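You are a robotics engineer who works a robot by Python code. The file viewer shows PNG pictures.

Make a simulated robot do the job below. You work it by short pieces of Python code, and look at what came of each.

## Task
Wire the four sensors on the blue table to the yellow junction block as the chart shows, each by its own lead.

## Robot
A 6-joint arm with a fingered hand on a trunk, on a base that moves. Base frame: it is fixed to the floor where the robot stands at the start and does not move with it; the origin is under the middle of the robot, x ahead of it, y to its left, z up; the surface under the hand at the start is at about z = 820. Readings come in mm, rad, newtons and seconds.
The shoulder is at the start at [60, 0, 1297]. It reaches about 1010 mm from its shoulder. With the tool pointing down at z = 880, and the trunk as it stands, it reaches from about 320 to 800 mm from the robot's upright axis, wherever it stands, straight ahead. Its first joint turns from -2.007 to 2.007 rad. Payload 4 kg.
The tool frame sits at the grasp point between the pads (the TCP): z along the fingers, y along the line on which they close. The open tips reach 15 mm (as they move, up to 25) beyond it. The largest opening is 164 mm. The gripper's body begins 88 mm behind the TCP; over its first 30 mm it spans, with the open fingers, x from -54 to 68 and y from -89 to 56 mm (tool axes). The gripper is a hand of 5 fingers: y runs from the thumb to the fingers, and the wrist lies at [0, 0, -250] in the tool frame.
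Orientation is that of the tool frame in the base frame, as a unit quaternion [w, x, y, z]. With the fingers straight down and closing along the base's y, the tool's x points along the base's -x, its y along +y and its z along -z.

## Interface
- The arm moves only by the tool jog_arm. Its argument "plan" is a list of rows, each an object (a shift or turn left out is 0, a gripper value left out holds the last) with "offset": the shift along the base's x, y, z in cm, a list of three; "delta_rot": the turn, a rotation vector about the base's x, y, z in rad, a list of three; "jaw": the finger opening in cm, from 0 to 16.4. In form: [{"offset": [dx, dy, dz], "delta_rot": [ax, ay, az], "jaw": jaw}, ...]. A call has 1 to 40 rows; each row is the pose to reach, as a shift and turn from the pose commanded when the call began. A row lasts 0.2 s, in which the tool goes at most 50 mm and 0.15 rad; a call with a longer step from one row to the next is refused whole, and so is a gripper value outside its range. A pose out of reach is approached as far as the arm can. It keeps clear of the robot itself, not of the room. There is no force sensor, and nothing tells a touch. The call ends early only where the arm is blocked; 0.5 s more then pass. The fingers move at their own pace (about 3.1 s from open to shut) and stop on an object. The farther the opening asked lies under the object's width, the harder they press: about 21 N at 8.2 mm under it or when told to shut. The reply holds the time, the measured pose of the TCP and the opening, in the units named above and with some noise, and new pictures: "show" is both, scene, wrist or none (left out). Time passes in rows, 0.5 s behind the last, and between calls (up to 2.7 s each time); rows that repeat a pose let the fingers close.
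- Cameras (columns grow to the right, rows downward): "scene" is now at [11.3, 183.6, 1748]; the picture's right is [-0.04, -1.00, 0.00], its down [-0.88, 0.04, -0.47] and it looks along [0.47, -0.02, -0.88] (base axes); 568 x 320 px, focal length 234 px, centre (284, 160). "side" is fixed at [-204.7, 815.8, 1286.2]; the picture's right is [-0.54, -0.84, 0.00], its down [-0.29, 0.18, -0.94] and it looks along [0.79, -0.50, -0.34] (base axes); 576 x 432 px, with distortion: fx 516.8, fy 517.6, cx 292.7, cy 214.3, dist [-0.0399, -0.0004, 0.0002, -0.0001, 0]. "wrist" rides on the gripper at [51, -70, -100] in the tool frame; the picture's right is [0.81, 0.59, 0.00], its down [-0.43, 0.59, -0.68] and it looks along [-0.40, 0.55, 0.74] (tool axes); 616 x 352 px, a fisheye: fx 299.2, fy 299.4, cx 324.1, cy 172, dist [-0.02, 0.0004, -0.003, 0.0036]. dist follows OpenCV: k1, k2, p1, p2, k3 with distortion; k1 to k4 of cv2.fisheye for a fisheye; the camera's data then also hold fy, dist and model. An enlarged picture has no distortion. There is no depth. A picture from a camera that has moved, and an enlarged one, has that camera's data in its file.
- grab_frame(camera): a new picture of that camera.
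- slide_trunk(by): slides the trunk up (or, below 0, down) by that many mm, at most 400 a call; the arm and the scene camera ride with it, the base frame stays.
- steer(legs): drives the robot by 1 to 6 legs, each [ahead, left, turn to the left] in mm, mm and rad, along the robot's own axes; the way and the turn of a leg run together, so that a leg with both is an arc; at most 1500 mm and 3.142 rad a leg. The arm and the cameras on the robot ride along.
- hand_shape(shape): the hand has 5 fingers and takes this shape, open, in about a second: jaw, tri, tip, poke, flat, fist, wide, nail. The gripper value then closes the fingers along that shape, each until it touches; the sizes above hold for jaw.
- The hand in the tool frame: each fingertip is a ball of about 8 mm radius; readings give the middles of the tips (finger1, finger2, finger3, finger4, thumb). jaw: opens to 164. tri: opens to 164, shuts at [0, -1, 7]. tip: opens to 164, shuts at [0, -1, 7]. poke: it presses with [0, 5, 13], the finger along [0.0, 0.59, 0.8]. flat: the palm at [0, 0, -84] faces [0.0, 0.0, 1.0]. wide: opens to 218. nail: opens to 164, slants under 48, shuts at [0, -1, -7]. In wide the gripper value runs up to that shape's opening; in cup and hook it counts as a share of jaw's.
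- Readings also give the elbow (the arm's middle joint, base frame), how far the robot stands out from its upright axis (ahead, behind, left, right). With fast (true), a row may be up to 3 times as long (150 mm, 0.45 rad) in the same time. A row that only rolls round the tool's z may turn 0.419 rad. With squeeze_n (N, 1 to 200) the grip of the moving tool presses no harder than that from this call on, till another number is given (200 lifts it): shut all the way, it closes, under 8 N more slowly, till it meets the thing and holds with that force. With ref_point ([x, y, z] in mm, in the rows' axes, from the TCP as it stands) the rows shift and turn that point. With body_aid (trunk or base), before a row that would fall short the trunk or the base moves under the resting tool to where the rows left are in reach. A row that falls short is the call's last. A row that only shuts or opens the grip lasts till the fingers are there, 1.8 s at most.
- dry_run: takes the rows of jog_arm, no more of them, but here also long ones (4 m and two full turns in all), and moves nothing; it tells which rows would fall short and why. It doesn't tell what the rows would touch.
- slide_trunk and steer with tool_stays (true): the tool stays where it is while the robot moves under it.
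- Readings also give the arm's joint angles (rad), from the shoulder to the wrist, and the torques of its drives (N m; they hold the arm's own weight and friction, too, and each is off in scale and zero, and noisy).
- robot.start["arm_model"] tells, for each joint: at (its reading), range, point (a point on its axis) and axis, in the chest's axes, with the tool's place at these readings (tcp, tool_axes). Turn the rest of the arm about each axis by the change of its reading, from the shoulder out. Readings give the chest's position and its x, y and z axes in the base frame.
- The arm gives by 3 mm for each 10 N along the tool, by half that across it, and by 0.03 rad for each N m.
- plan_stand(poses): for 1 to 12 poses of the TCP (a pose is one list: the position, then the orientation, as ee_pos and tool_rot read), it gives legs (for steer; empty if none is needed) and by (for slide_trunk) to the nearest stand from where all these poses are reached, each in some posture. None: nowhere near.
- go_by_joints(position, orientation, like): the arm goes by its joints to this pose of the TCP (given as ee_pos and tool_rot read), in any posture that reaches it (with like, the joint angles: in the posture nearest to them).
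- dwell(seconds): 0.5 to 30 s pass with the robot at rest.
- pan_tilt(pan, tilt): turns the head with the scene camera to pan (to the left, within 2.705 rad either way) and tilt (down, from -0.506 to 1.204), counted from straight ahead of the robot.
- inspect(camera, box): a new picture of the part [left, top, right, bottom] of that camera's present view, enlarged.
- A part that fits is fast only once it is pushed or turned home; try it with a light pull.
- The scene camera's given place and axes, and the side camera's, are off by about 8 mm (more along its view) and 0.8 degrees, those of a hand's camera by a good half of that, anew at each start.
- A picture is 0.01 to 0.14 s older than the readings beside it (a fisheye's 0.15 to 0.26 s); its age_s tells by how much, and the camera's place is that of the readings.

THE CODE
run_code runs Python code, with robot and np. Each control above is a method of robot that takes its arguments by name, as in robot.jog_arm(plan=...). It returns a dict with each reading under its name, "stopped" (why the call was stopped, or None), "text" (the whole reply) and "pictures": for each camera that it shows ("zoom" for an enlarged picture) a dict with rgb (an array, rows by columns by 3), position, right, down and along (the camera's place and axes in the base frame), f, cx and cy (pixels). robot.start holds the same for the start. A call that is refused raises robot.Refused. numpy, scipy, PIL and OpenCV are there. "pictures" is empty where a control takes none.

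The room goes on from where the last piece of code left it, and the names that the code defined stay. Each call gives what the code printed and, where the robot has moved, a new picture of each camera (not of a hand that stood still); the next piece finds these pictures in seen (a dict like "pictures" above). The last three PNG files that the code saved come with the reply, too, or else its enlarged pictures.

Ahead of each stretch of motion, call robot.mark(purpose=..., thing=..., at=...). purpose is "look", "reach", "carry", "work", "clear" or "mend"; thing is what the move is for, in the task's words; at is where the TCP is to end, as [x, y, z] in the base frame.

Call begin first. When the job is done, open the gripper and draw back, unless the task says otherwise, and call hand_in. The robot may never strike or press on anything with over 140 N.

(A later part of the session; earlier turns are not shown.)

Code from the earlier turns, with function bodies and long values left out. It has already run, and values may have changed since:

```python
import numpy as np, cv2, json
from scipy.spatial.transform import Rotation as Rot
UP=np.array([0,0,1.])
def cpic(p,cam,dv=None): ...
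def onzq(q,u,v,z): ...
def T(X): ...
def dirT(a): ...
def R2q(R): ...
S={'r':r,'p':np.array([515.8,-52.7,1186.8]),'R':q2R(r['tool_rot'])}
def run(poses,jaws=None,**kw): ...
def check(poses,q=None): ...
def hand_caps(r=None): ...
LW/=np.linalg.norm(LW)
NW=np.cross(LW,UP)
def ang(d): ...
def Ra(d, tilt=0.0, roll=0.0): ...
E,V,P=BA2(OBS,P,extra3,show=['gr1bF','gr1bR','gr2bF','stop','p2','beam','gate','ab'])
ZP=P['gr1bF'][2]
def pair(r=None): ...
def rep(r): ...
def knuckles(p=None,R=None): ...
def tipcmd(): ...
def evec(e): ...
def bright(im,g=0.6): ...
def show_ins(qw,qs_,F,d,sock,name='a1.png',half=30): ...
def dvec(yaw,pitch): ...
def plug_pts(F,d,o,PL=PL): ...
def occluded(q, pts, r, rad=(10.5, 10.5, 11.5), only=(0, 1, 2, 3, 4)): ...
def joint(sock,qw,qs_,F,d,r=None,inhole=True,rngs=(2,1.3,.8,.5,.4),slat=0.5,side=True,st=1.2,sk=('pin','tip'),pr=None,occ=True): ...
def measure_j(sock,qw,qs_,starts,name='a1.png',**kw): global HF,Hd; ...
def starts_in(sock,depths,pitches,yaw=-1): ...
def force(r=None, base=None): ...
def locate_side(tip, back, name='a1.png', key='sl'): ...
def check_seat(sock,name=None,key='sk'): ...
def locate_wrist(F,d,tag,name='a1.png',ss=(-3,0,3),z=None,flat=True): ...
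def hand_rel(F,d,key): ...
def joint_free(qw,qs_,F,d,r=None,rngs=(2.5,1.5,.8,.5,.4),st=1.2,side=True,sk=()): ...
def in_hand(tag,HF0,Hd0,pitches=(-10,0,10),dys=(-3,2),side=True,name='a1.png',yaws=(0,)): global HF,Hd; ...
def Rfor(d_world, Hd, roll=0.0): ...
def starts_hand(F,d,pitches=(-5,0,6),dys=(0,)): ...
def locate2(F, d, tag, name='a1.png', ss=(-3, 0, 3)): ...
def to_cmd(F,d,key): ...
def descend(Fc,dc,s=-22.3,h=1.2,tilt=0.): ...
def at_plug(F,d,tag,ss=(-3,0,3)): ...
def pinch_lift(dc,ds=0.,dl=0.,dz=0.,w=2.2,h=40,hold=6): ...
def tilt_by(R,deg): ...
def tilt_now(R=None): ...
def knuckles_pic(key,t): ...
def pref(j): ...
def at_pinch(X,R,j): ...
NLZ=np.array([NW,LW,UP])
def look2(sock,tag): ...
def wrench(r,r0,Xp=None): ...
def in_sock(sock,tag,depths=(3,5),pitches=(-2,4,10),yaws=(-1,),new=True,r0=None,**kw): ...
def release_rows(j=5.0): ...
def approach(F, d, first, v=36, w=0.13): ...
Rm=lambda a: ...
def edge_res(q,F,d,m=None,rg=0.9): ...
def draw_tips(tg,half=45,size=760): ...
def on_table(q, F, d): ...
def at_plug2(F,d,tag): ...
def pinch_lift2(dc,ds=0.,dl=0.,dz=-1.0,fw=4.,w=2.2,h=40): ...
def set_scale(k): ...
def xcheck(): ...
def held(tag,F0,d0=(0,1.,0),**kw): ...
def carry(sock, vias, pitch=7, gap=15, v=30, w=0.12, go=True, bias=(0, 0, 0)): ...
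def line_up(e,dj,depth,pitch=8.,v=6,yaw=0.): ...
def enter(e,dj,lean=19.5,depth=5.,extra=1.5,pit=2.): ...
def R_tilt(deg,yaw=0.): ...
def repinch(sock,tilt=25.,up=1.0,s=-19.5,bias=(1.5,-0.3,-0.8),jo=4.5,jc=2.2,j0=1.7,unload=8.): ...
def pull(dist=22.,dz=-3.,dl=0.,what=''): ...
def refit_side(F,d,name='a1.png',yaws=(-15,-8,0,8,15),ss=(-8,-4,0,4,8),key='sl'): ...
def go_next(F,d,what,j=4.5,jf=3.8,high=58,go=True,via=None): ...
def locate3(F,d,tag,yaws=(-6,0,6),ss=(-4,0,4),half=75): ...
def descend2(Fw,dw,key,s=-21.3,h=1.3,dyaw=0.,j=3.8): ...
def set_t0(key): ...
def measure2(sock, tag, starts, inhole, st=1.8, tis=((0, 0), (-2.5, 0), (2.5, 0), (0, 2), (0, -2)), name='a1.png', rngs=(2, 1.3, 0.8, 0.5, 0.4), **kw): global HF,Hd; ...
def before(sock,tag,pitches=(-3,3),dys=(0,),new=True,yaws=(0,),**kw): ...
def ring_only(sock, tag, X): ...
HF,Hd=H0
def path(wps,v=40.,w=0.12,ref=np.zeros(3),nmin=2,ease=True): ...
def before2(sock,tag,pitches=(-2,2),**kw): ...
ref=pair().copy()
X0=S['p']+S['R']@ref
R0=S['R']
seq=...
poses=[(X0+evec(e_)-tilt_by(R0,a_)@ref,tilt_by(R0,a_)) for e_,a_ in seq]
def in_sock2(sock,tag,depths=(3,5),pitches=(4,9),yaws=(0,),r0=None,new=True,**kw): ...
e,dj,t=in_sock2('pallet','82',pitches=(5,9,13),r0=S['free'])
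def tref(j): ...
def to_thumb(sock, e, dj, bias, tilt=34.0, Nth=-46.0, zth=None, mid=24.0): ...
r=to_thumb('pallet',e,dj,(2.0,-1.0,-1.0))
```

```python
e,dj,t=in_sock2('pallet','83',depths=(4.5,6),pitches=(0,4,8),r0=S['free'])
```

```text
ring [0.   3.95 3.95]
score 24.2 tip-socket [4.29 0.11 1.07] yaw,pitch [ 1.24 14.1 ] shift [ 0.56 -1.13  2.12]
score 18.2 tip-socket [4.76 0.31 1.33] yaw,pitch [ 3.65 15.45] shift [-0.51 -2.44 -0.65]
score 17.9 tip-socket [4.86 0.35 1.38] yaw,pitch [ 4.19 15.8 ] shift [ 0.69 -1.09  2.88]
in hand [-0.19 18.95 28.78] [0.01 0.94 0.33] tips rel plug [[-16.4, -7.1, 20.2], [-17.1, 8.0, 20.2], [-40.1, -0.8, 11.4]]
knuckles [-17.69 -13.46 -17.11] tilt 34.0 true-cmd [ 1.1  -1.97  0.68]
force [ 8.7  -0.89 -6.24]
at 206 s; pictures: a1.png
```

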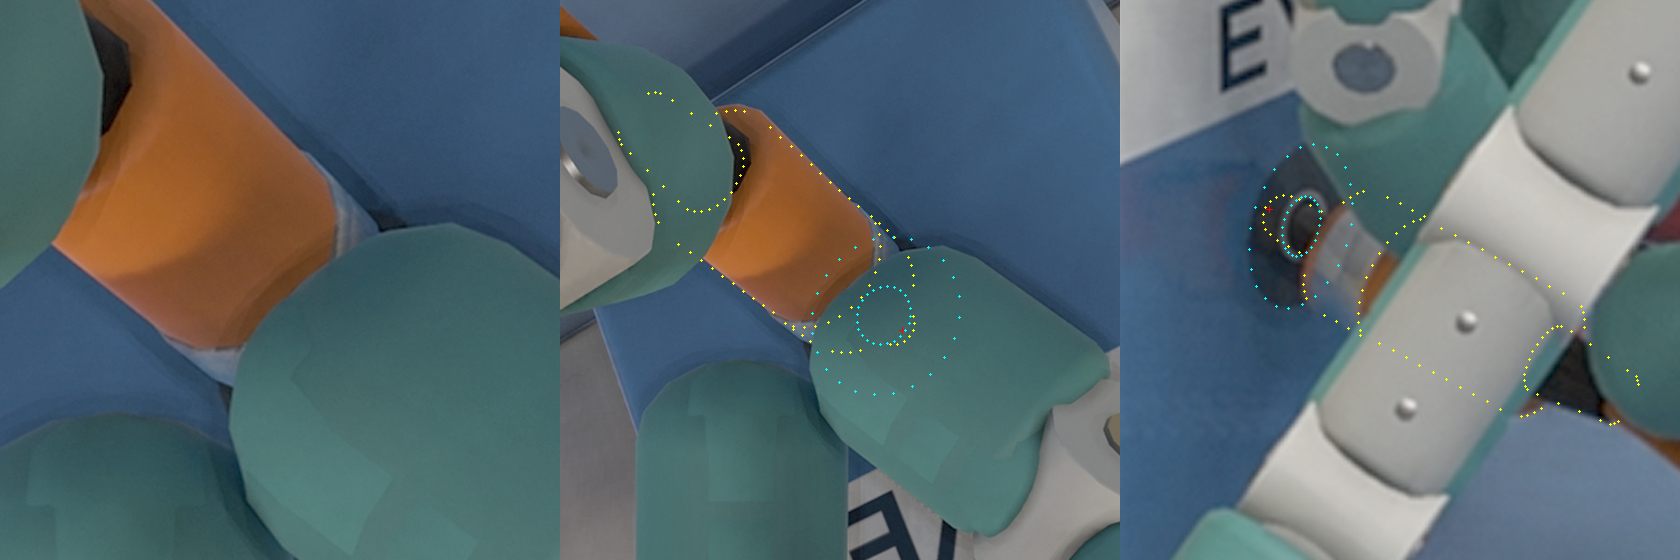

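```python
def open_beside(sock,Ng,zg,Lg=0.,tilt=25.,bias=(2.0,-1.0,-0.5),jo=4.5,j0=1.7,first=((-0.5,0,1.8),(-1.5,0,3.5))):
    R0=S['R']; X0=S['p']+R0@pref(j0); R1=R_tilt(tilt); rv=Rot.from_matrix(R1@R0.T).as_rotvec(); Rm=lambda a:Rot.from_rotvec(rv*a).as_matrix()@R0
    Xg=P[sock]+evec((Ng,Lg,zg))-evec(bias); X1=X0+evec(first[-1])
    print('pair from',NLZ@(X0-P[sock]),'to',NLZ@(Xg-P[sock]))
    seq=[(X0+evec(f_),R0,j0,None) for f_ in first]+[(X1,Rm(.12),3.2,3.2),(0.88*X1+0.12*Xg,Rm(.35),jo,jo),(0.55*X1+0.45*Xg,Rm(.65),jo,None),(0.2*X1+0.8*Xg,Rm(.9),jo,None),(0.03*X1+0.97*Xg,R1,jo,None),(Xg,R1,jo,None)]
    poses=[at_pinch(X,R,j) for X,R,j,_ in seq]; check(poses)
    return run(poses,[j for *_,j in seq],squeeze_n=12)
robot.mark(purpose='mend',thing='orange plug into the pallet eye',at=(P['pallet']-50*NW).tolist())
r=open_beside('pallet',-25.5,-4.0)
```

```text
pair from [-23.42   1.82  13.21] to [-27.5   1.   -3.5]
8 rows; q min [-0.28  0.7   0.    1.55  0.09  0.22 -0.39] max [-0.27  0.76  0.    1.64  0.32  0.4  -0.16] step [0.   0.02 0.   0.04 0.07 0.06 0.07]
t 208.3 stopped None tcp(T) [ -52.79 -201.89  857.2 ] err [ 0.27 -1.96 -0.76] rot err mrad [ 4.33 -0.52 -1.52] w 44.3
  q [-0.28  0.75  0.    1.56  0.1   0.4  -0.17] tq [  1.38 -21.55  -0.27  -8.9    0.    -0.66  -0.06] chest z 1097.6
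  tips f2,f3,th [[17.8, 23.9, 6.9], [-17.4, 24.4, 5.7], [0.4, -29.7, 6.6]]
at 208 s; pictures: scene, wrist, side
```

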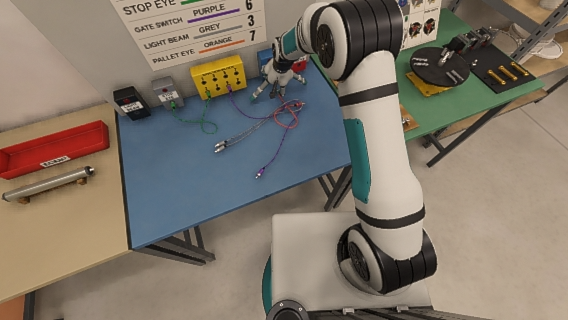

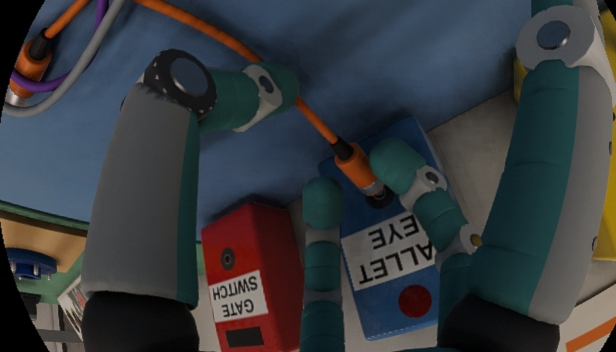

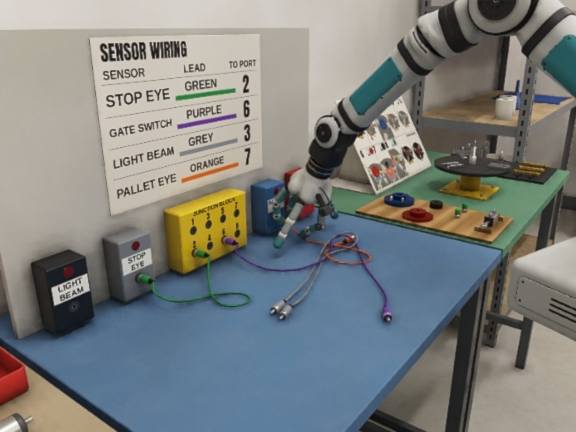

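```python
e,dj,t=in_sock2('pallet','84',depths=(2.5,4.5),pitches=(6,10,15)); S['free2']=S['r']
```

```text
ring [1005.38    0.65    0.2 ]
score 56.5 tip-socket [5.77 2.9  2.5 ] yaw,pitch [ 6.01 22.39] shift [1.54 0.23 0.28]
score 51.5 tip-socket [ 1.32  0.07 -2.26] yaw,pitch [-0.61 10.85] shift [0.45 0.6  0.59]
score 51.3 tip-socket [2.52 2.81 0.05] yaw,pitch [0.22 5.08] shift [0.49 0.59 0.57]
in hand [ 2.29 45.25 13.07] [0.1  0.99 0.04] tips rel plug [[-20.0, -17.8, 4.5], [-23.0, 17.2, 7.1], [-75.0, -5.7, 3.0]]
knuckles [-15.04 -11.22 -16.13] tilt 25.0 true-cmd [ 2.72 -1.27 -0.85]
at 208 s; pictures: a1.png
```

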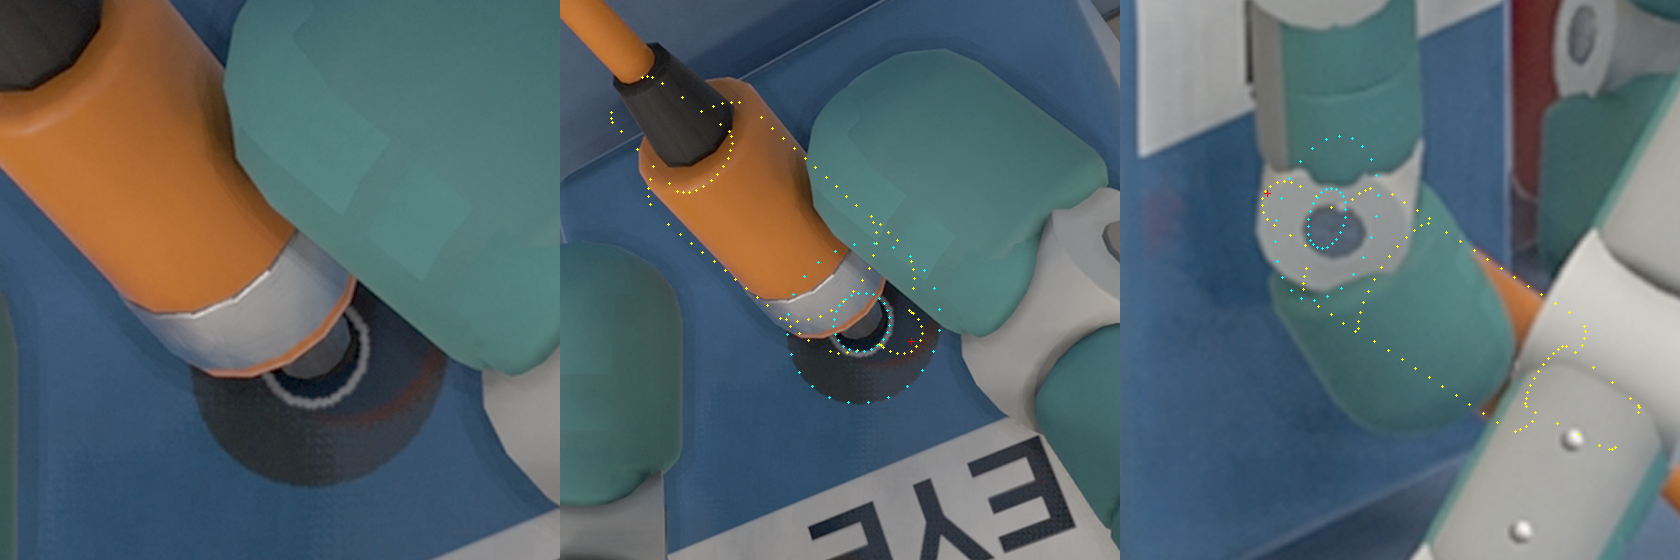

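```python
e,dj,t=in_sock2('pallet','84',depths=(2,3.2),pitches=(19,23,27),new=False)
```

```text
ring [1005.38    0.65    0.2 ]
score 86.6 tip-socket [1.58 0.01 0.32] yaw,pitch [-2.38 19.83] shift [-0.52  0.92  0.86]
score 58.7 tip-socket [4.47 0.47 1.63] yaw,pitch [-0.75 20.82] shift [0.89 0.44 0.46]
in hand [ 0.07 42.15 14.22] [-0.04  1.    0.09] tips rel plug [[-19.5, -16.9, 5.9], [-17.8, 18.2, 6.6], [-72.2, 2.4, 1.1]]
knuckles [-17.1  -13.28 -18.19] tilt 25.0 true-cmd [ 0.66 -0.58 -0.27]
at 208 s; pictures: a1.png
```

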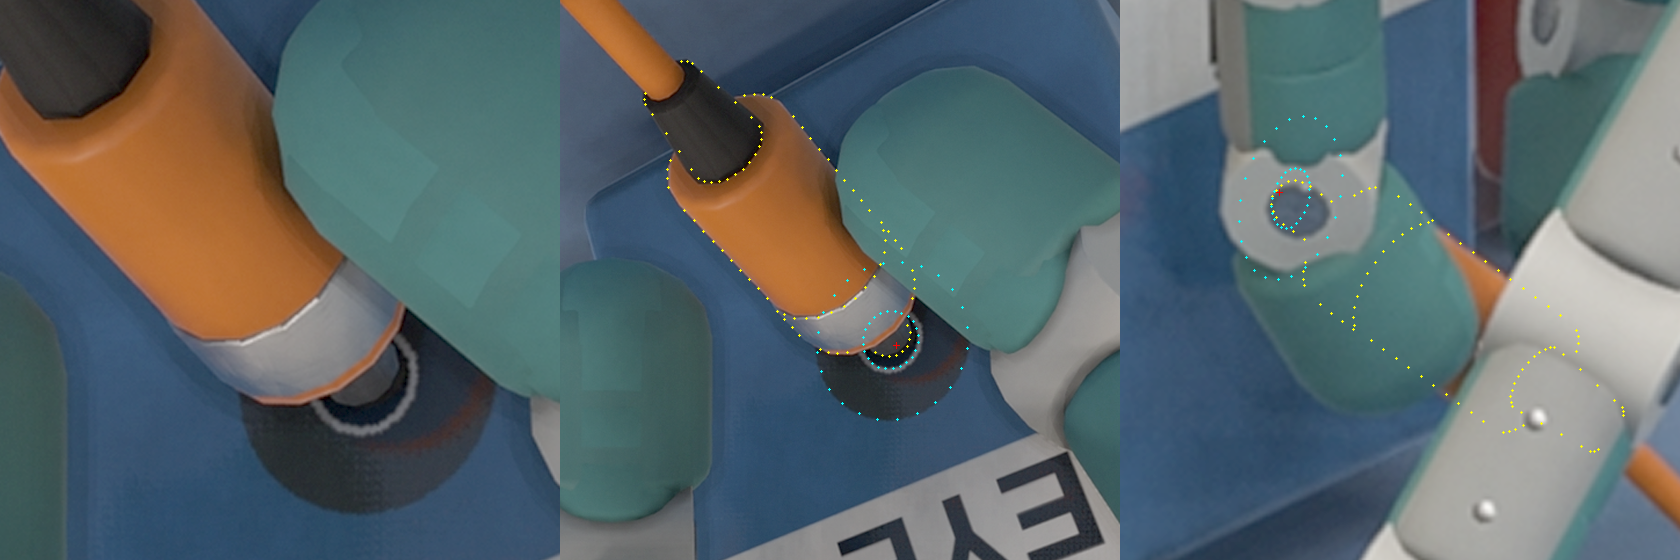

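```python
R0=S['R']; X0=S['p']+R0@pref(4.5); dp=dj.copy(); upv=np.cross(np.cross(dp,UP),dp); upv/=np.linalg.norm(upv); R1=tilt_by(R0,-3.5)
seq=[(X0-2.5*upv+0.3*LW,tilt_by(R0,-2.2),None),(X0-4.8*upv+0.5*LW,R1,None),(X0-4.8*upv+0.5*LW+0.5*dp,R1,2.2),(X0-4.8*upv+0.5*LW+2*dp,R1,None),(X0-4.6*upv+0.5*LW+4*dp,R1,None),(X0-4.6*upv+0.5*LW+5*dp,R1,None),(X0-4.6*upv+0.5*LW+5*dp,R1,2.2)]
r=run([at_pinch(X,R,4.5) for X,R,_ in seq],[j for *_,j in seq],squeeze_n=4); print(wrench(r,S['free2']))
```

```text
t 211.1 stopped None tcp(T) [ -46.68 -201.01  855.8 ] err [ 0.33 -1.32 -1.07] rot err mrad [ 3.32 -0.05  0.13] w 22.0
  q [-0.28  0.79  0.    1.47  0.07  0.5  -0.14] tq [  1.89 -21.63  -0.12  -9.37  -0.01  -0.61  -0.02] chest z 1097.6
  tips f2,f3,th [[10.6, 14.1, 7.4], [-11.6, 16.5, 6.6], [0.6, -19.1, 5.7]]
(array([-0.46, -0.55,  0.83]), array([ 0.09,  0.42, -0.3 ,  0.05,  0.05,  0.03]))
at 211 s; pictures: scene, wrist, side
```

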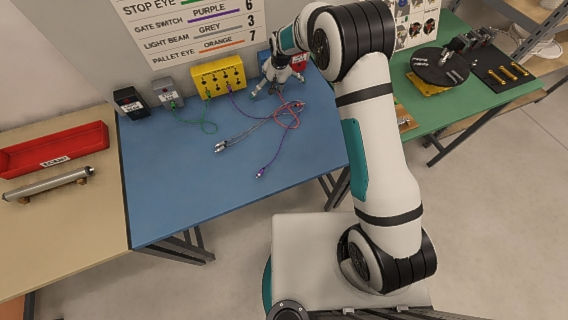

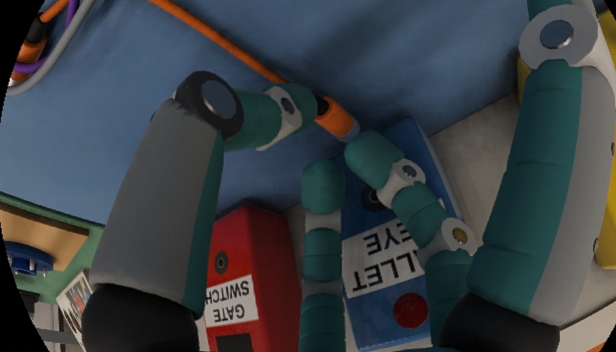

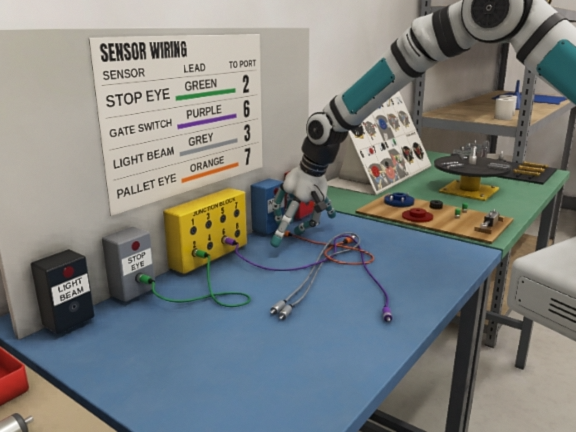

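```python
e,dj,t=in_sock2('pallet','85',depths=(0,2),pitches=(16,20,24))
```

```text
ring [897.75   0.35   0.2 ]
score 32.0 tip-socket [-4.76  0.29 -1.15] yaw,pitch [-3.43 14.04] shift [-0.01  0.23  0.34]
score 31.4 tip-socket [-6.33  0.36 -1.28] yaw,pitch [-4.18 12.21] shift [0.16 0.18 0.28]
score 31.0 tip-socket [5.17 0.91 5.3 ] yaw,pitch [10.35 44.69] shift [ 1.02 -0.16 -0.03]
in hand [ 0.62 29.99  6.3 ] [-0.06  0.99  0.13] tips rel plug [[-16.2, -9.1, -3.0], [-12.6, 12.9, -2.3], [-48.7, 2.7, -5.9]]
knuckles [-11.75 -11.55 -17.67] tilt 21.5 true-cmd [ 1.99 -0.95  0.06]
at 211 s; pictures: a1.png
```

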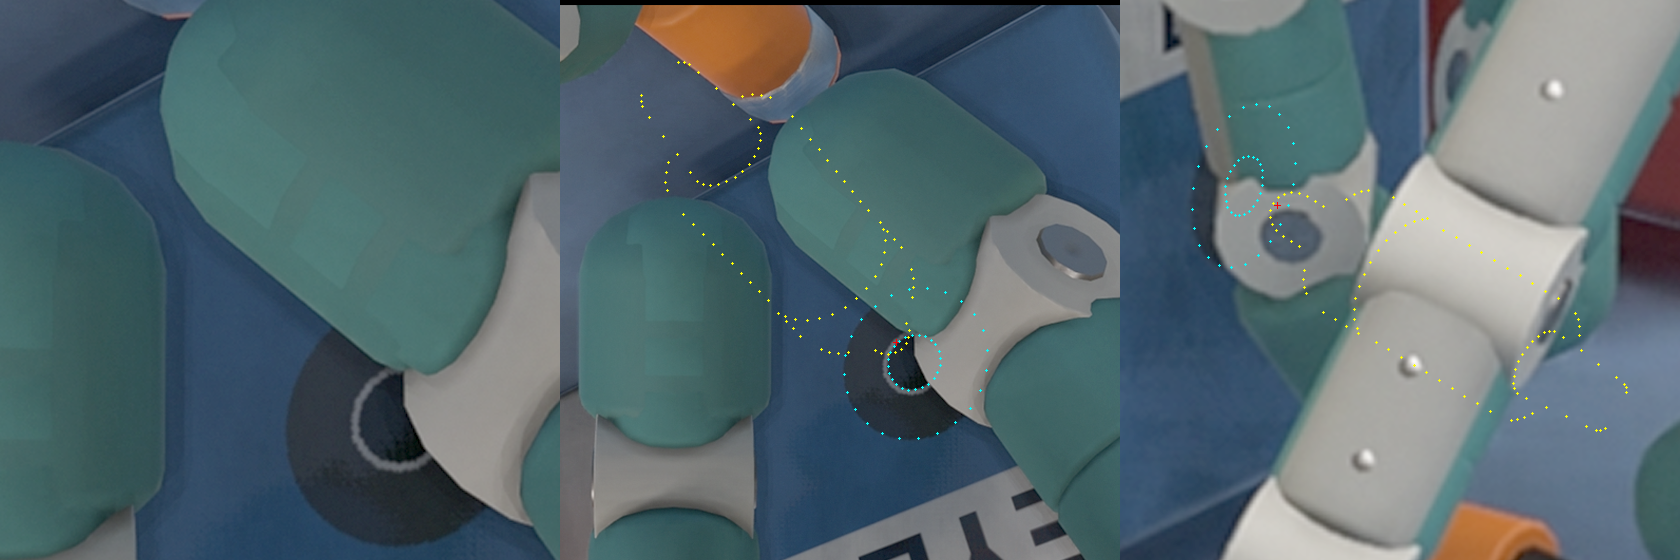

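```python
pw=robot.grab_frame(camera='wrist')['pictures']['wrist']; q=cpic(pw,'wrist')
a_=onzq(q,352,131,ZP); b_=onzq(q,321,104,ZP); d=(a_-b_)/np.linalg.norm(a_-b_); print(T(a_),T(b_),ang(d))
F=b_+31*d
Fs,ds=refit_side(F,d,'a2.png',yaws=(-8,0,8),ss=(-6,-3,0,3,6))
Fw,dw=locate3(F,d,'86',yaws=(-8,0,8),ss=(-6,-3,0,3,6)); hand_rel(Fw,dw,'w86')
```

```text
[  -7.32 -199.67  827.47] [ -39.74 -199.3   827.47] [-0.66  0.  ]
score 58 [  -9.78 -201.94  827.47] [-1.34  0.  ]
score 27 free dz 1.7
wrist [  -9.23 -201.38  827.47] [-1.57  0.  ] rel guess [-0.47  1.72  0.  ] picture-command [ 1.26 -0.45  1.1 ] picture-reading [0.93 0.87 2.17]
tips rel plug (s,right,up) [[-21.0, -11.3, 28.8], [-18.4, 10.9, 30.4], [-52.1, -0.5, 18.2]] in hand [-1.26 22.72 41.81] [-0.03  0.93  0.37]
at 211 s; pictures: a2.png, a1.png
```

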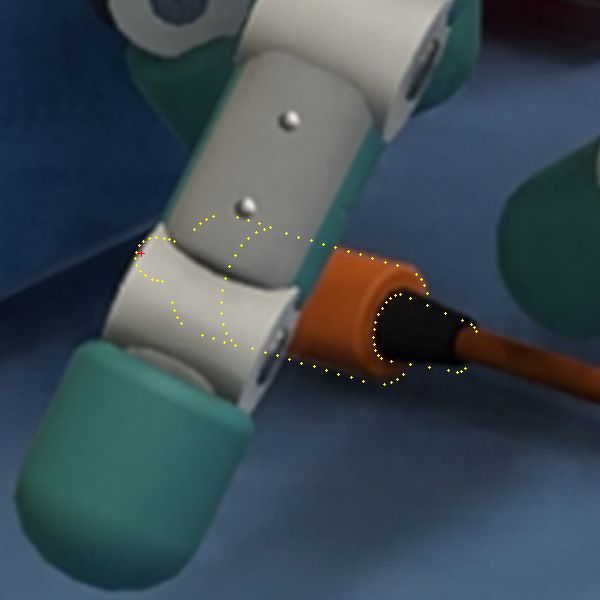

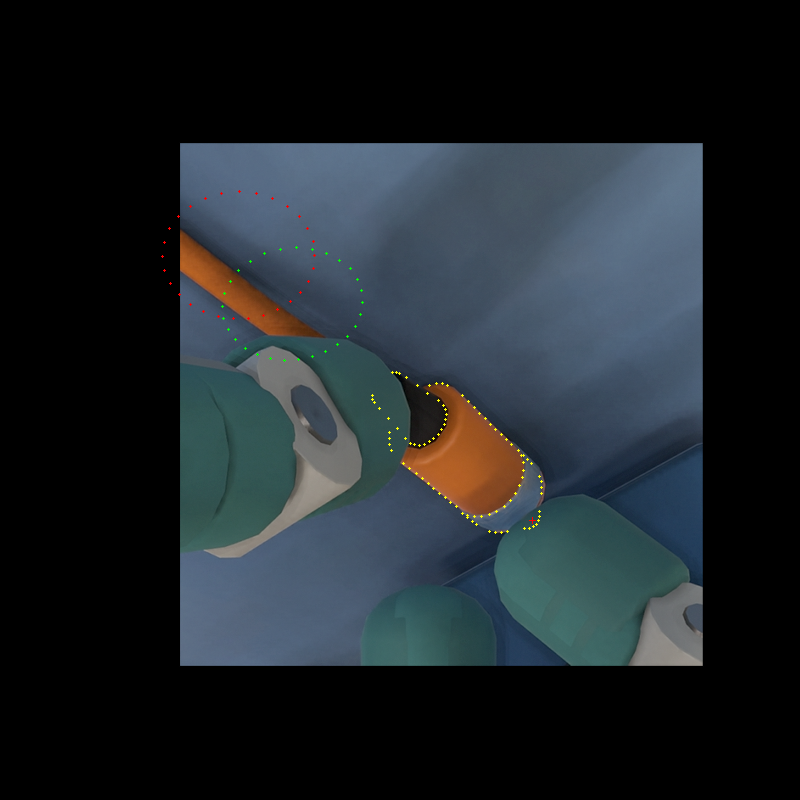

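```python
def kn_at(p,R,j):
    r=dict(S['r']); y=pref(j)[1]; x=y*np.tan(np.radians(36)); ft=[list(f) for f in r['fingertips']]; ft[1]=[x,y,6.8]; ft[2]=[-x,y,6.8]; r['fingertips']=ft
    r['ee_pos']=p; r['tool_rot']=R2q(R); c=hand_caps(r); return np.array([[(j_-P['stop'])@NW+9.5 for j_ in c[i][1:]] for i in (1,2)]).max(0)
Fm=0.5*(Fs+Fw); dm=dirT(-1.5); dh=dirT(-5.5); R=Ra(dh,0); ref=pref(4.0)
X=Fm-21.5*dm+1.3*UP-evec((1.3,-0.6,-0.3)); X0=S['p']+S['R']@ref
rv=Rot.from_matrix(R@S['R'].T).as_rotvec(); Rm=lambda a:Rot.from_rotvec(rv*a).as_matrix()@S['R']
poses=path([(X-1*NW+24*UP,Rm(0.6)),(X+12*UP,R),(X,R)],v=9,w=0.1,ref=ref); check(poses)
print([kn_at(p_,R_,4.0).max().round(1) for p_,R_ in poses])
robot.mark(purpose='mend',thing='orange lead, first plug',at=poses[-1][0].tolist())
r=run(poses,[None,4.0]+[None]*(len(poses)-2),squeeze_n=8)
```

```text
8 rows; q min [-0.29  0.81  0.    1.02 -0.    0.58 -0.1 ] max [-0.28  1.04  0.    1.43  0.04  1.1   0.03] step [0.   0.09 0.   0.16 0.02 0.18 0.04]
[np.float64(-10.3), np.float64(-10.0), np.float64(-7.2), np.float64(-0.5), np.float64(3.3), np.float64(3.3), np.float64(3.3), np.float64(3.3)]
t 213.2 stopped None tcp(T) [ -56.88 -198.3   836.5 ] err [-2.1   0.03  0.63] rot err mrad [-0.46 -7.19 11.75] w 39.8
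  q [-0.29  1.03  0.    1.04  0.    1.06  0.02] tq [  1.63 -25.32   0.26 -12.47   0.16  -2.42   0.27] chest z 1097.7
  tips f2,f3,th [[15.9, 20.4, 5.7], [-17.3, 22.6, 7.3], [0.7, -27.5, 5.7]]
at 213 s; pictures: scene, wrist, side
```

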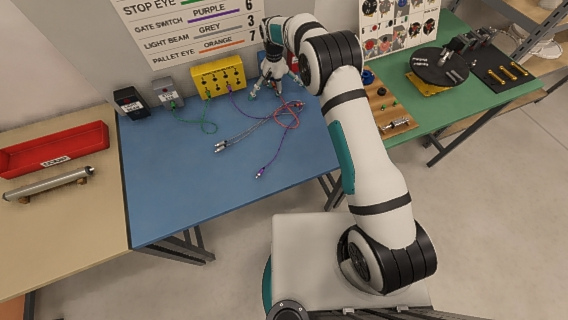

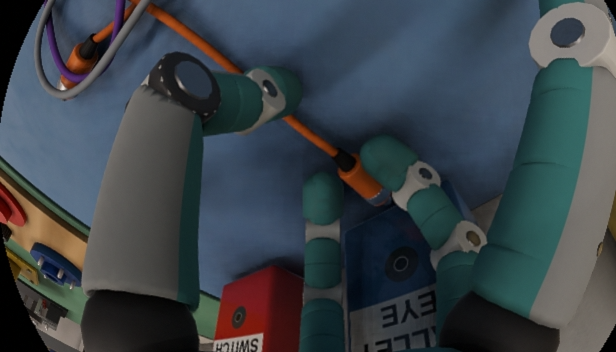

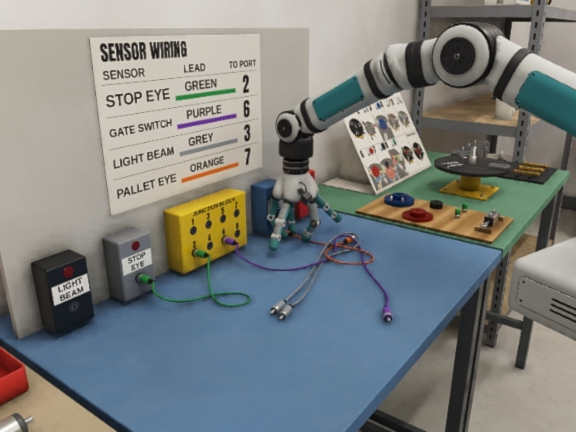

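```python
Fw,dw=at_plug2(Fm,dm,'87')
```

```text
score 33 free dz 0.9
tips rel plug (s,right,up) [[-24.8, -15.8, 2.6], [-24.4, 17.4, 1.0], [-73.4, -3.3, 2.3]] in hand [ 1.48 46.04  8.43] [0.06 1.   0.01]
reading: tips rel side estimate [[-26.1, -16.8, 3.4], [-25.8, 16.5, 1.9], [-74.8, -4.4, 3.1]]
at 213 s; pictures: a1.png
```

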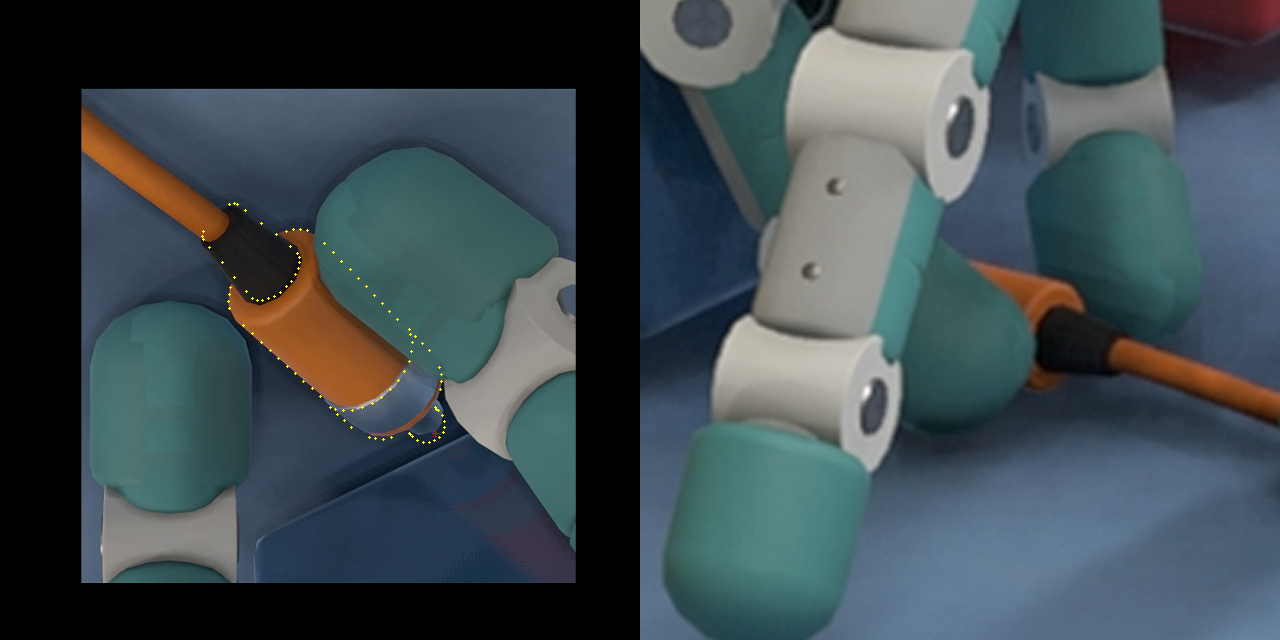

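```python
ref=pref(4.0); X0=S['p']+S['R']@ref; R1=Ra(dirT(-4),np.radians(1.5)); X1=X0-0.3*UP-0.5*NW
poses=[(X1-R1@ref,R1)]*4
r=run(poses,[None,None,2.2,2.2],squeeze_n=4)
```

```text
t 214.5 stopped None tcp(T) [ -54.9  -198.73  835.5 ] err [0.59 0.18 0.53] rot err mrad [-2.63  1.49 -2.86] w 26.5
  q [-0.29  1.01  0.    1.07 -0.    1.03  0.  ] tq [  2.13 -24.36   0.42  -8.85   0.04   0.04  -0.1 ] chest z 1098.2
  tips f2,f3,th [[13.8, 15.9, 5.8], [-13.2, 14.6, 5.5], [0.4, -18.6, 5.4]]
at 215 s; pictures: scene, wrist, side
```

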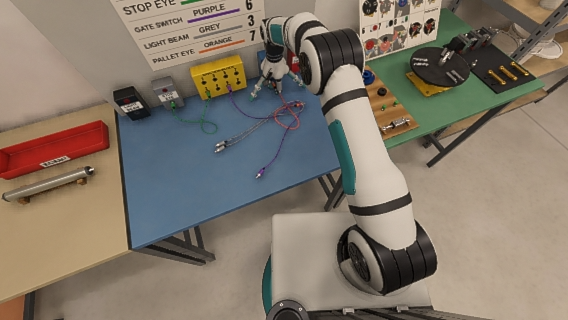

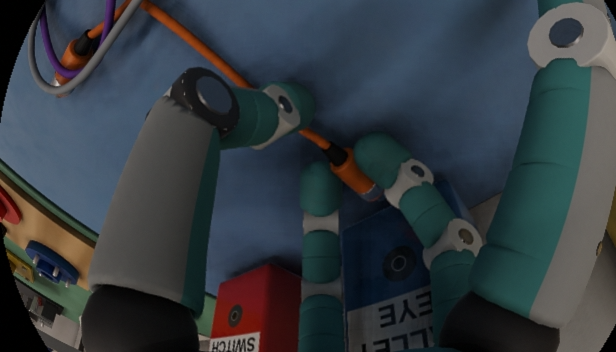

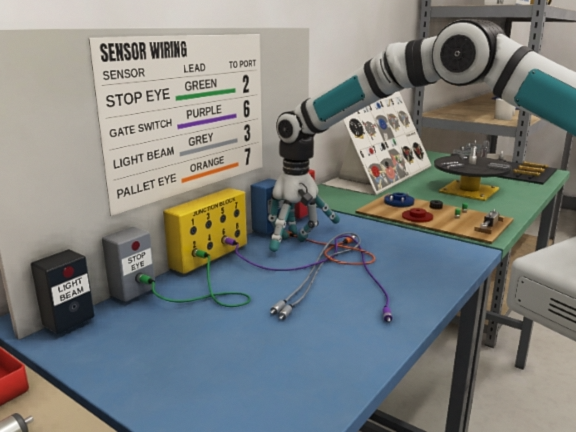

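```python
held('88',[0,39.5,8.5],[0.03,1,0.02],pitches=(-3,3),dys=(-2,0,2),yaws=(0,)); print(knuckles())
```

```text
score 94.5 in hand [ 0.36 38.53  8.59] [0.06 1.   0.04] shift [-0.08  0.62 -0.1 ]
score 94.5 in hand [ 0.36 38.53  8.59] [0.06 1.   0.04] shift [-0.07  0.62 -0.1 ]
score 94.3 in hand [ 0.37 38.52  8.58] [0.06 1.   0.04] shift [-0.07  0.61 -0.1 ]
tips rel plug [[-22.0, -14.7, 1.8], [-24.8, 12.2, 2.0], [-57.2, -3.2, 0.6]] plug [ -16.83 -201.62  827.94] [-1.03 -1.3 ]
[ -2.44 -14.78 -28.31]
at 215 s; pictures: a1.png
```

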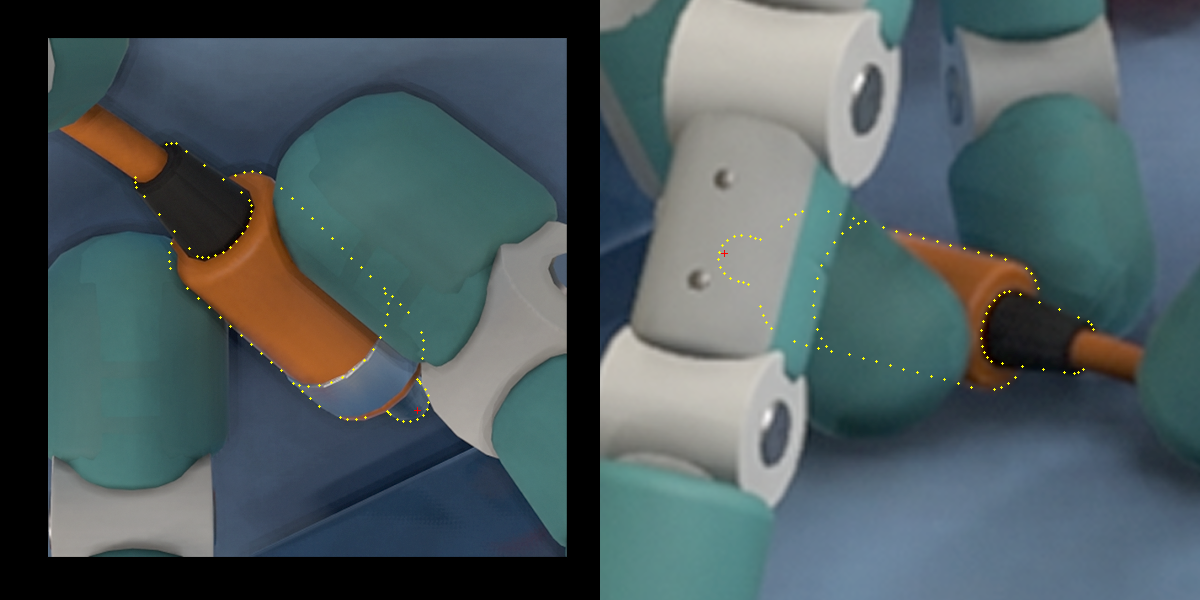

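```python
Hd=Hd/np.linalg.norm(Hd); ref=HF+10*Hd; X0=tipcmd(); Rg=Rfor(dvec(1.5,8.7),Hd); X=P['pallet']-5*NW-evec((1.7,-1.0,-1.0))
rv=Rot.from_matrix(Rg@S['R'].T).as_rotvec(); Rm=lambda a:Rot.from_rotvec(rv*a).as_matrix()@S['R']
poses=path([(X0-1.5*NW+9*UP,Rm(0.05)),(X-3*NW-6*UP,Rm(0.85)),(X,Rg)],v=9,w=0.06,ref=ref); print([knuckles(*p_).max().round(1) for p_ in poses],tilt_now(Rg))
assert max(knuckles(*p_).max() for p_ in poses)<-2
robot.mark(purpose='carry',thing='orange plug to the pallet eye',at=poses[-1][0].tolist())
r=run(poses)
```

```text
[np.float64(-4.2), np.float64(-5.8), np.float64(-9.2), np.float64(-12.9), np.float64(-14.4), np.float64(-13.1), np.float64(-12.8)] 11.237641111823024
t 216.5 stopped None tcp(T) [ -55.13 -198.75  866.4 ] err [1.29 0.68 0.29] rot err mrad [ 1.24  2.29 -0.13] w 24.3
  q [-0.29  0.84  0.    1.31  0.03  0.79 -0.07] tq [  1.87 -23.43   0.71  -9.46   0.    -0.43  -0.11] chest z 1098.2
  tips f2,f3,th [[13.4, 15.0, 6.6], [-13.7, 14.2, 6.3], [-0.2, -16.4, 5.0]]
at 217 s; pictures: scene, wrist, side
```

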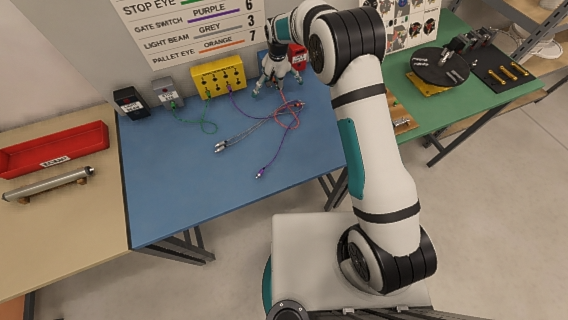

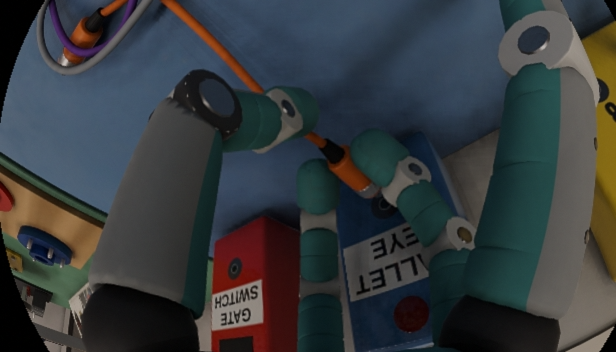

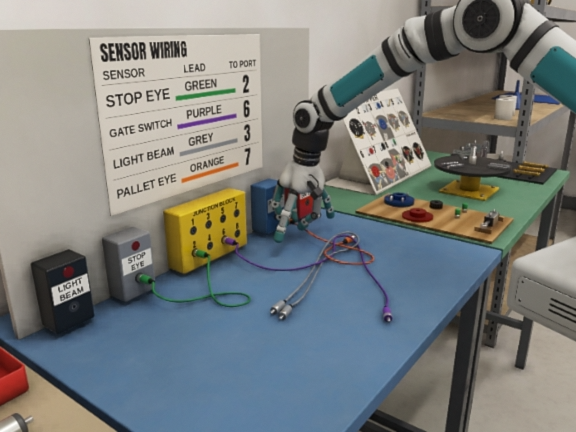

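```python
e,dj,t=before2('pallet','89',pitches=(-3,0,3),yaws=(-4,0))
```

```text
ring [1097.41   -1.6    -1.75]
score 89.3 tip-socket [-6.16  1.37 -1.37] yaw,pitch [1.78 6.09] shift [ 1.53 -1.71 -3.42]
score 73.2 tip-socket [-5.98  1.19 -0.26] yaw,pitch [2.01 7.71] shift [-1.06 -0.46 -0.54]
score 72.3 tip-socket [-6.11  1.32  0.08] yaw,pitch [1.99 8.09] shift [-1.7  -0.06  0.08]
in hand [ 1.99 35.61  6.46] [0.06 0.99 0.09] tips rel plug [[-19.8, -12.6, -1.9], [-22.3, 14.3, -1.8], [-52.0, -1.0, -3.1]]
knuckles [-10.28 -16.76 -26.72] tilt 11.2 true-cmd [ 3.71 -1.35 -3.38]
at 217 s; pictures: a1.png
```

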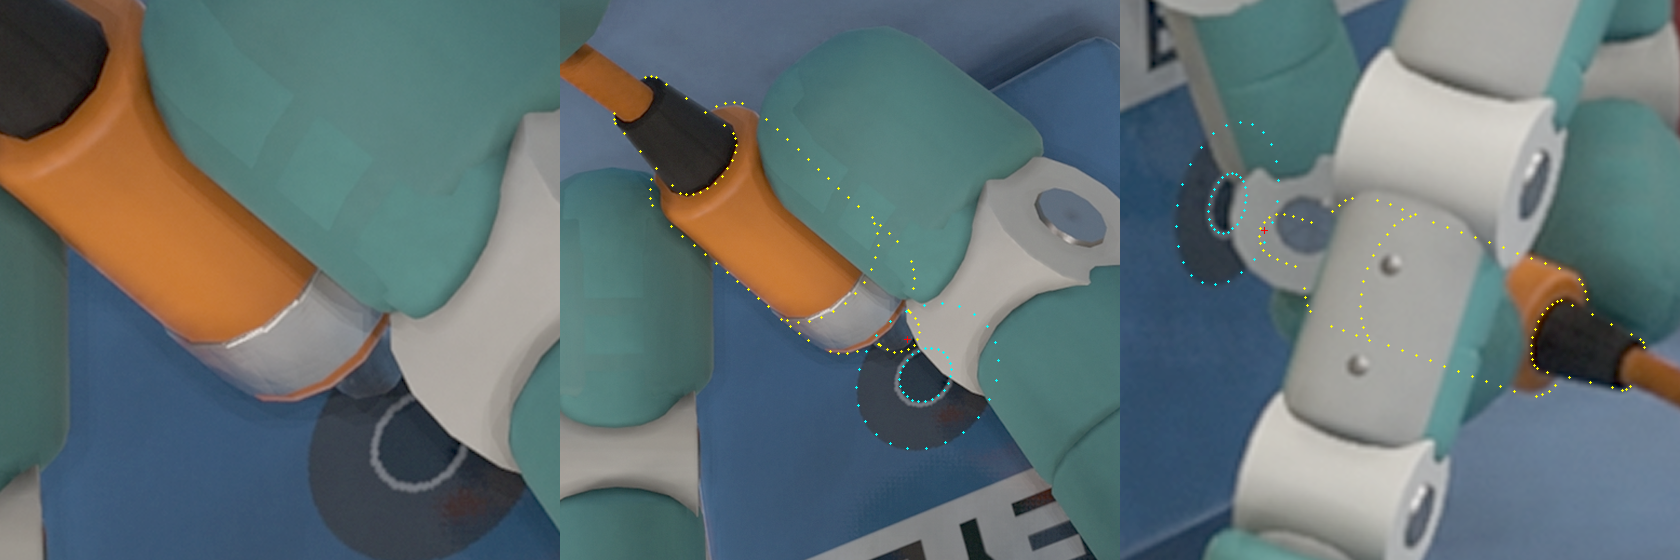

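```python
def settle(s=0.5): rep(robot.dwell(seconds=s))
HF,Hd=np.array([0.4,38,8.3]),np.array([0.05,1,0.05]); settle()
e,dj,t=before2('pallet','90',pitches=(-2,2),yaws=(-3,0))
```

```text
t 217.0 stopped None tcp(T) [ -55.09 -198.66  866.5 ] err [1.32 0.78 0.39] rot err mrad [ 1.24  2.29 -0.13] w 24.3
  q [-0.29  0.84  0.    1.31  0.03  0.79 -0.07] tq [  1.52 -22.53   0.32  -9.85  -0.05  -0.4   -0.06] chest z 1098.2
  tips f2,f3,th [[13.4, 15.0, 6.6], [-13.7, 14.2, 6.3], [-0.2, -16.4, 5.0]]
ring [968.24  -0.85  -0.7 ]
score 99.0 tip-socket [-6.21  1.75  0.07] yaw,pitch [2.04 7.69] shift [-1.09 -0.14 -0.46]
in hand [ 0.75 37.76  8.74] [0.07 1.   0.06] tips rel plug [[-22.0, -14.1, 0.8], [-24.6, 12.9, 1.0], [-54.4, -2.6, 0.5]]
knuckles [-12.82 -19.31 -29.27] tilt 11.2 true-cmd [ 1.16  0.3  -0.38]
at 217 s; pictures: scene, wrist, side, a1.png
```

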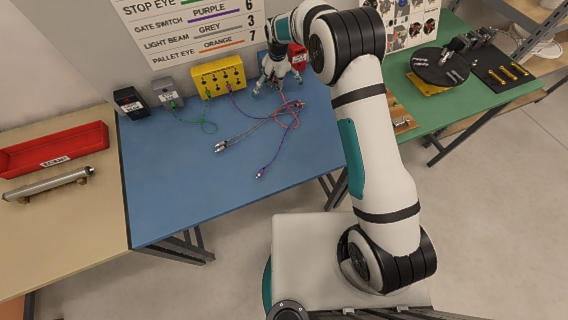

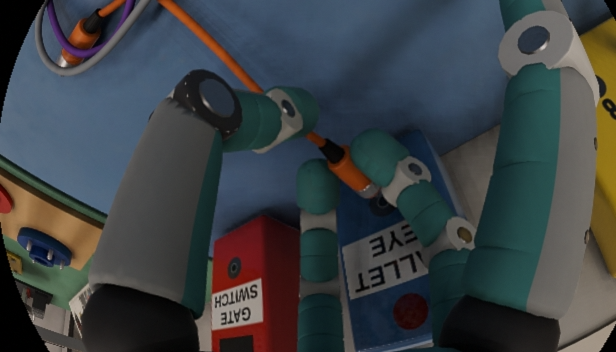

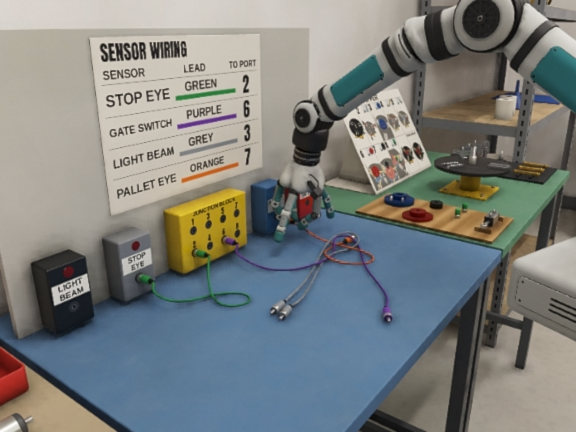

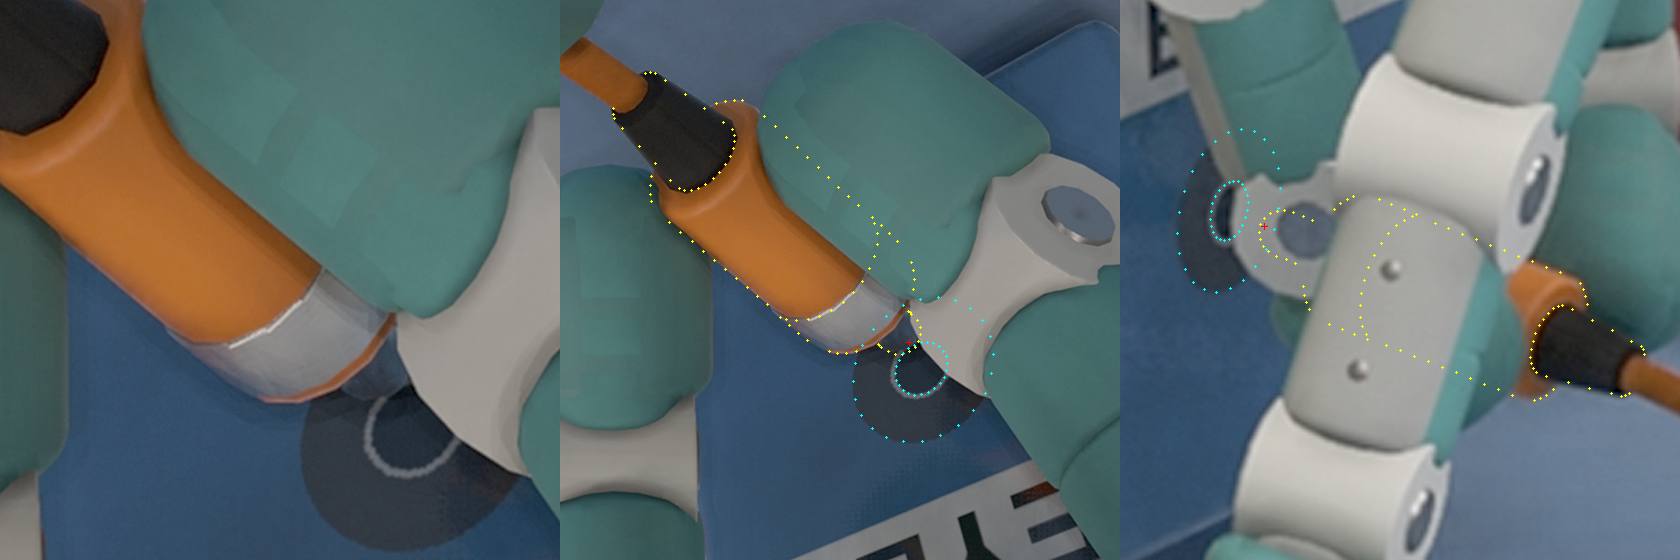

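```python
def enter2(e,dj,dtilt=2.,pit=2.5,force_mm=2.5,dyaw=0.):
    # the pin's tip is lined up and entered; then the pinch rises, so that the plug levels and goes to the detent
    ref=HF+10*Hd; X0=tipcmd(); R0=S['R']; R1=Rot.from_rotvec(UP*np.radians(dyaw)).as_matrix()@tilt_by(R0,dtilt); p_=ang(dj)[1]+dtilt
    c_=-1.1*e[1]*LW+(-e[2]+2.5*np.sin(np.radians(p_)))*UP; up_=34*np.sin(np.radians(p_-pit))*1.42+0.6
    def at(n,a=1.,u=0.): 
        R=Rot.from_rotvec(Rot.from_matrix(R1@R0.T).as_rotvec()*a).as_matrix()@R0; return (X0+a*c_+(n-e[0])*NW+u*up_*UP-R@ref,R)
    poses=[]
    if e[0]<-4: poses+=[at(e[0]+0.3*(-1.5-e[0]),0.55)]
    poses+=[at(min(-1.5,e[0]+0.8*(-1.5-e[0])),1),at(0.5),at(2.5,1,0.05),at(3.9,1,0.27),at(4.8,1,0.55),at(5.0+0.5*force_mm,1,0.82),at(5+0.85*force_mm,1,0.97),at(5+force_mm,1,1)]
    kn=[knuckles(*q_).max().round(1) for q_ in poses]; print('raise',round(up_,1),'knuckles',kn); assert max(kn)<0.5
    return run(poses)
robot.mark(purpose='work',thing='orange plug into the pallet eye',at=(P['pallet']-42*NW+6*UP).tolist())
r=enter2(e,dj,dyaw=-1); print(wrench(r,S['free']))
```

```text
raise 6.6 knuckles [np.float64(-13.3), np.float64(-11.5), np.float64(-8.5), np.float64(-6.5), np.float64(-5.1), np.float64(-4.2), np.float64(-2.8), np.float64(-1.9), np.float64(-1.5)]
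t 219.3 stopped None tcp(T) [ -42.15 -200.91  870.8 ] err [ 0.52 -0.39 -0.61] rot err mrad [-0.53 -0.42  1.8 ] w 20.8
  q [-0.29  0.85  0.    1.29  0.02  0.77 -0.05] tq [  1.28 -23.12  -0.2   -9.5    0.09  -0.46  -0.04] chest z 1098.2
  tips f2,f3,th [[11.5, 16.2, 6.6], [-10.5, 17.3, 7.3], [0.1, -20.0, 7.4]]
(array([ 0.11,  0.5 , -0.04]), array([ 0.12, -0.6 ,  0.37,  0.05, -0.05,  0.03]))
at 219 s; pictures: scene, wrist, side
```

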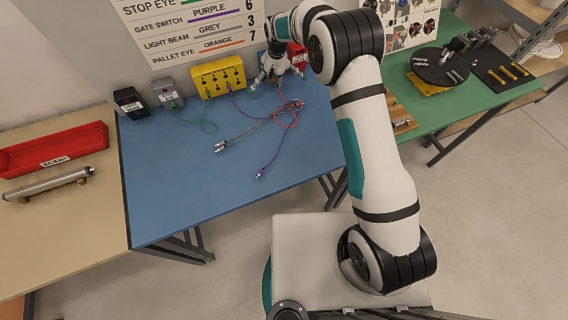

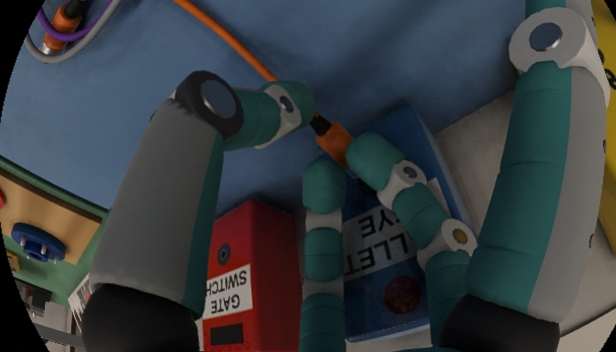

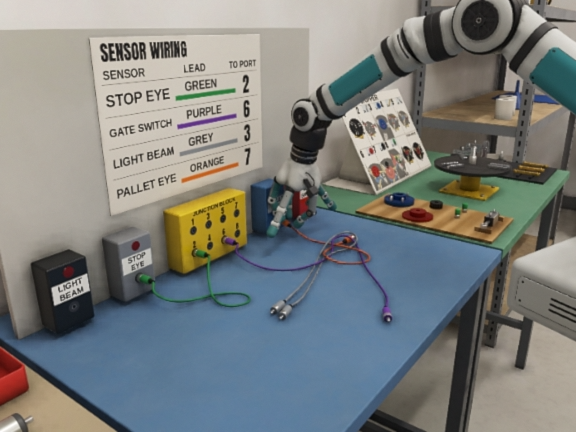

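```python
e,dj,t=in_sock2('pallet','91',depths=(3.5,5),pitches=(2,6),yaws=(-2,2),r0=S['free'])
```

```text
ring [585.1  -0.4   0.5]
score 45.2 tip-socket [ 4.25 -0.07 -4.3 ] yaw,pitch [-1.31 -5.47] shift [-1.21 -0.02  1.12]
score 42.1 tip-socket [ 6.2  -0.38 -2.31] yaw,pitch [-2.34  1.53] shift [ 1.19 -1.1  -0.42]
score 40.5 tip-socket [ 2.31 -0.05 -2.05] yaw,pitch [-5.34 -4.38] shift [-0.61 -0.31  0.73]
in hand [ 1.36 33.13 16.99] [0.02 0.95 0.32] tips rel plug [[-19.2, -10.5, 4.5], [-18.3, 11.5, 4.0], [-53.4, 0.1, -8.0]]
knuckles [ -0.63  -5.66 -14.61] tilt 13.2 true-cmd [ 0.42 -0.11 -0.11]
force [ 0.11  0.5  -0.04]
at 219 s; pictures: a1.png
```

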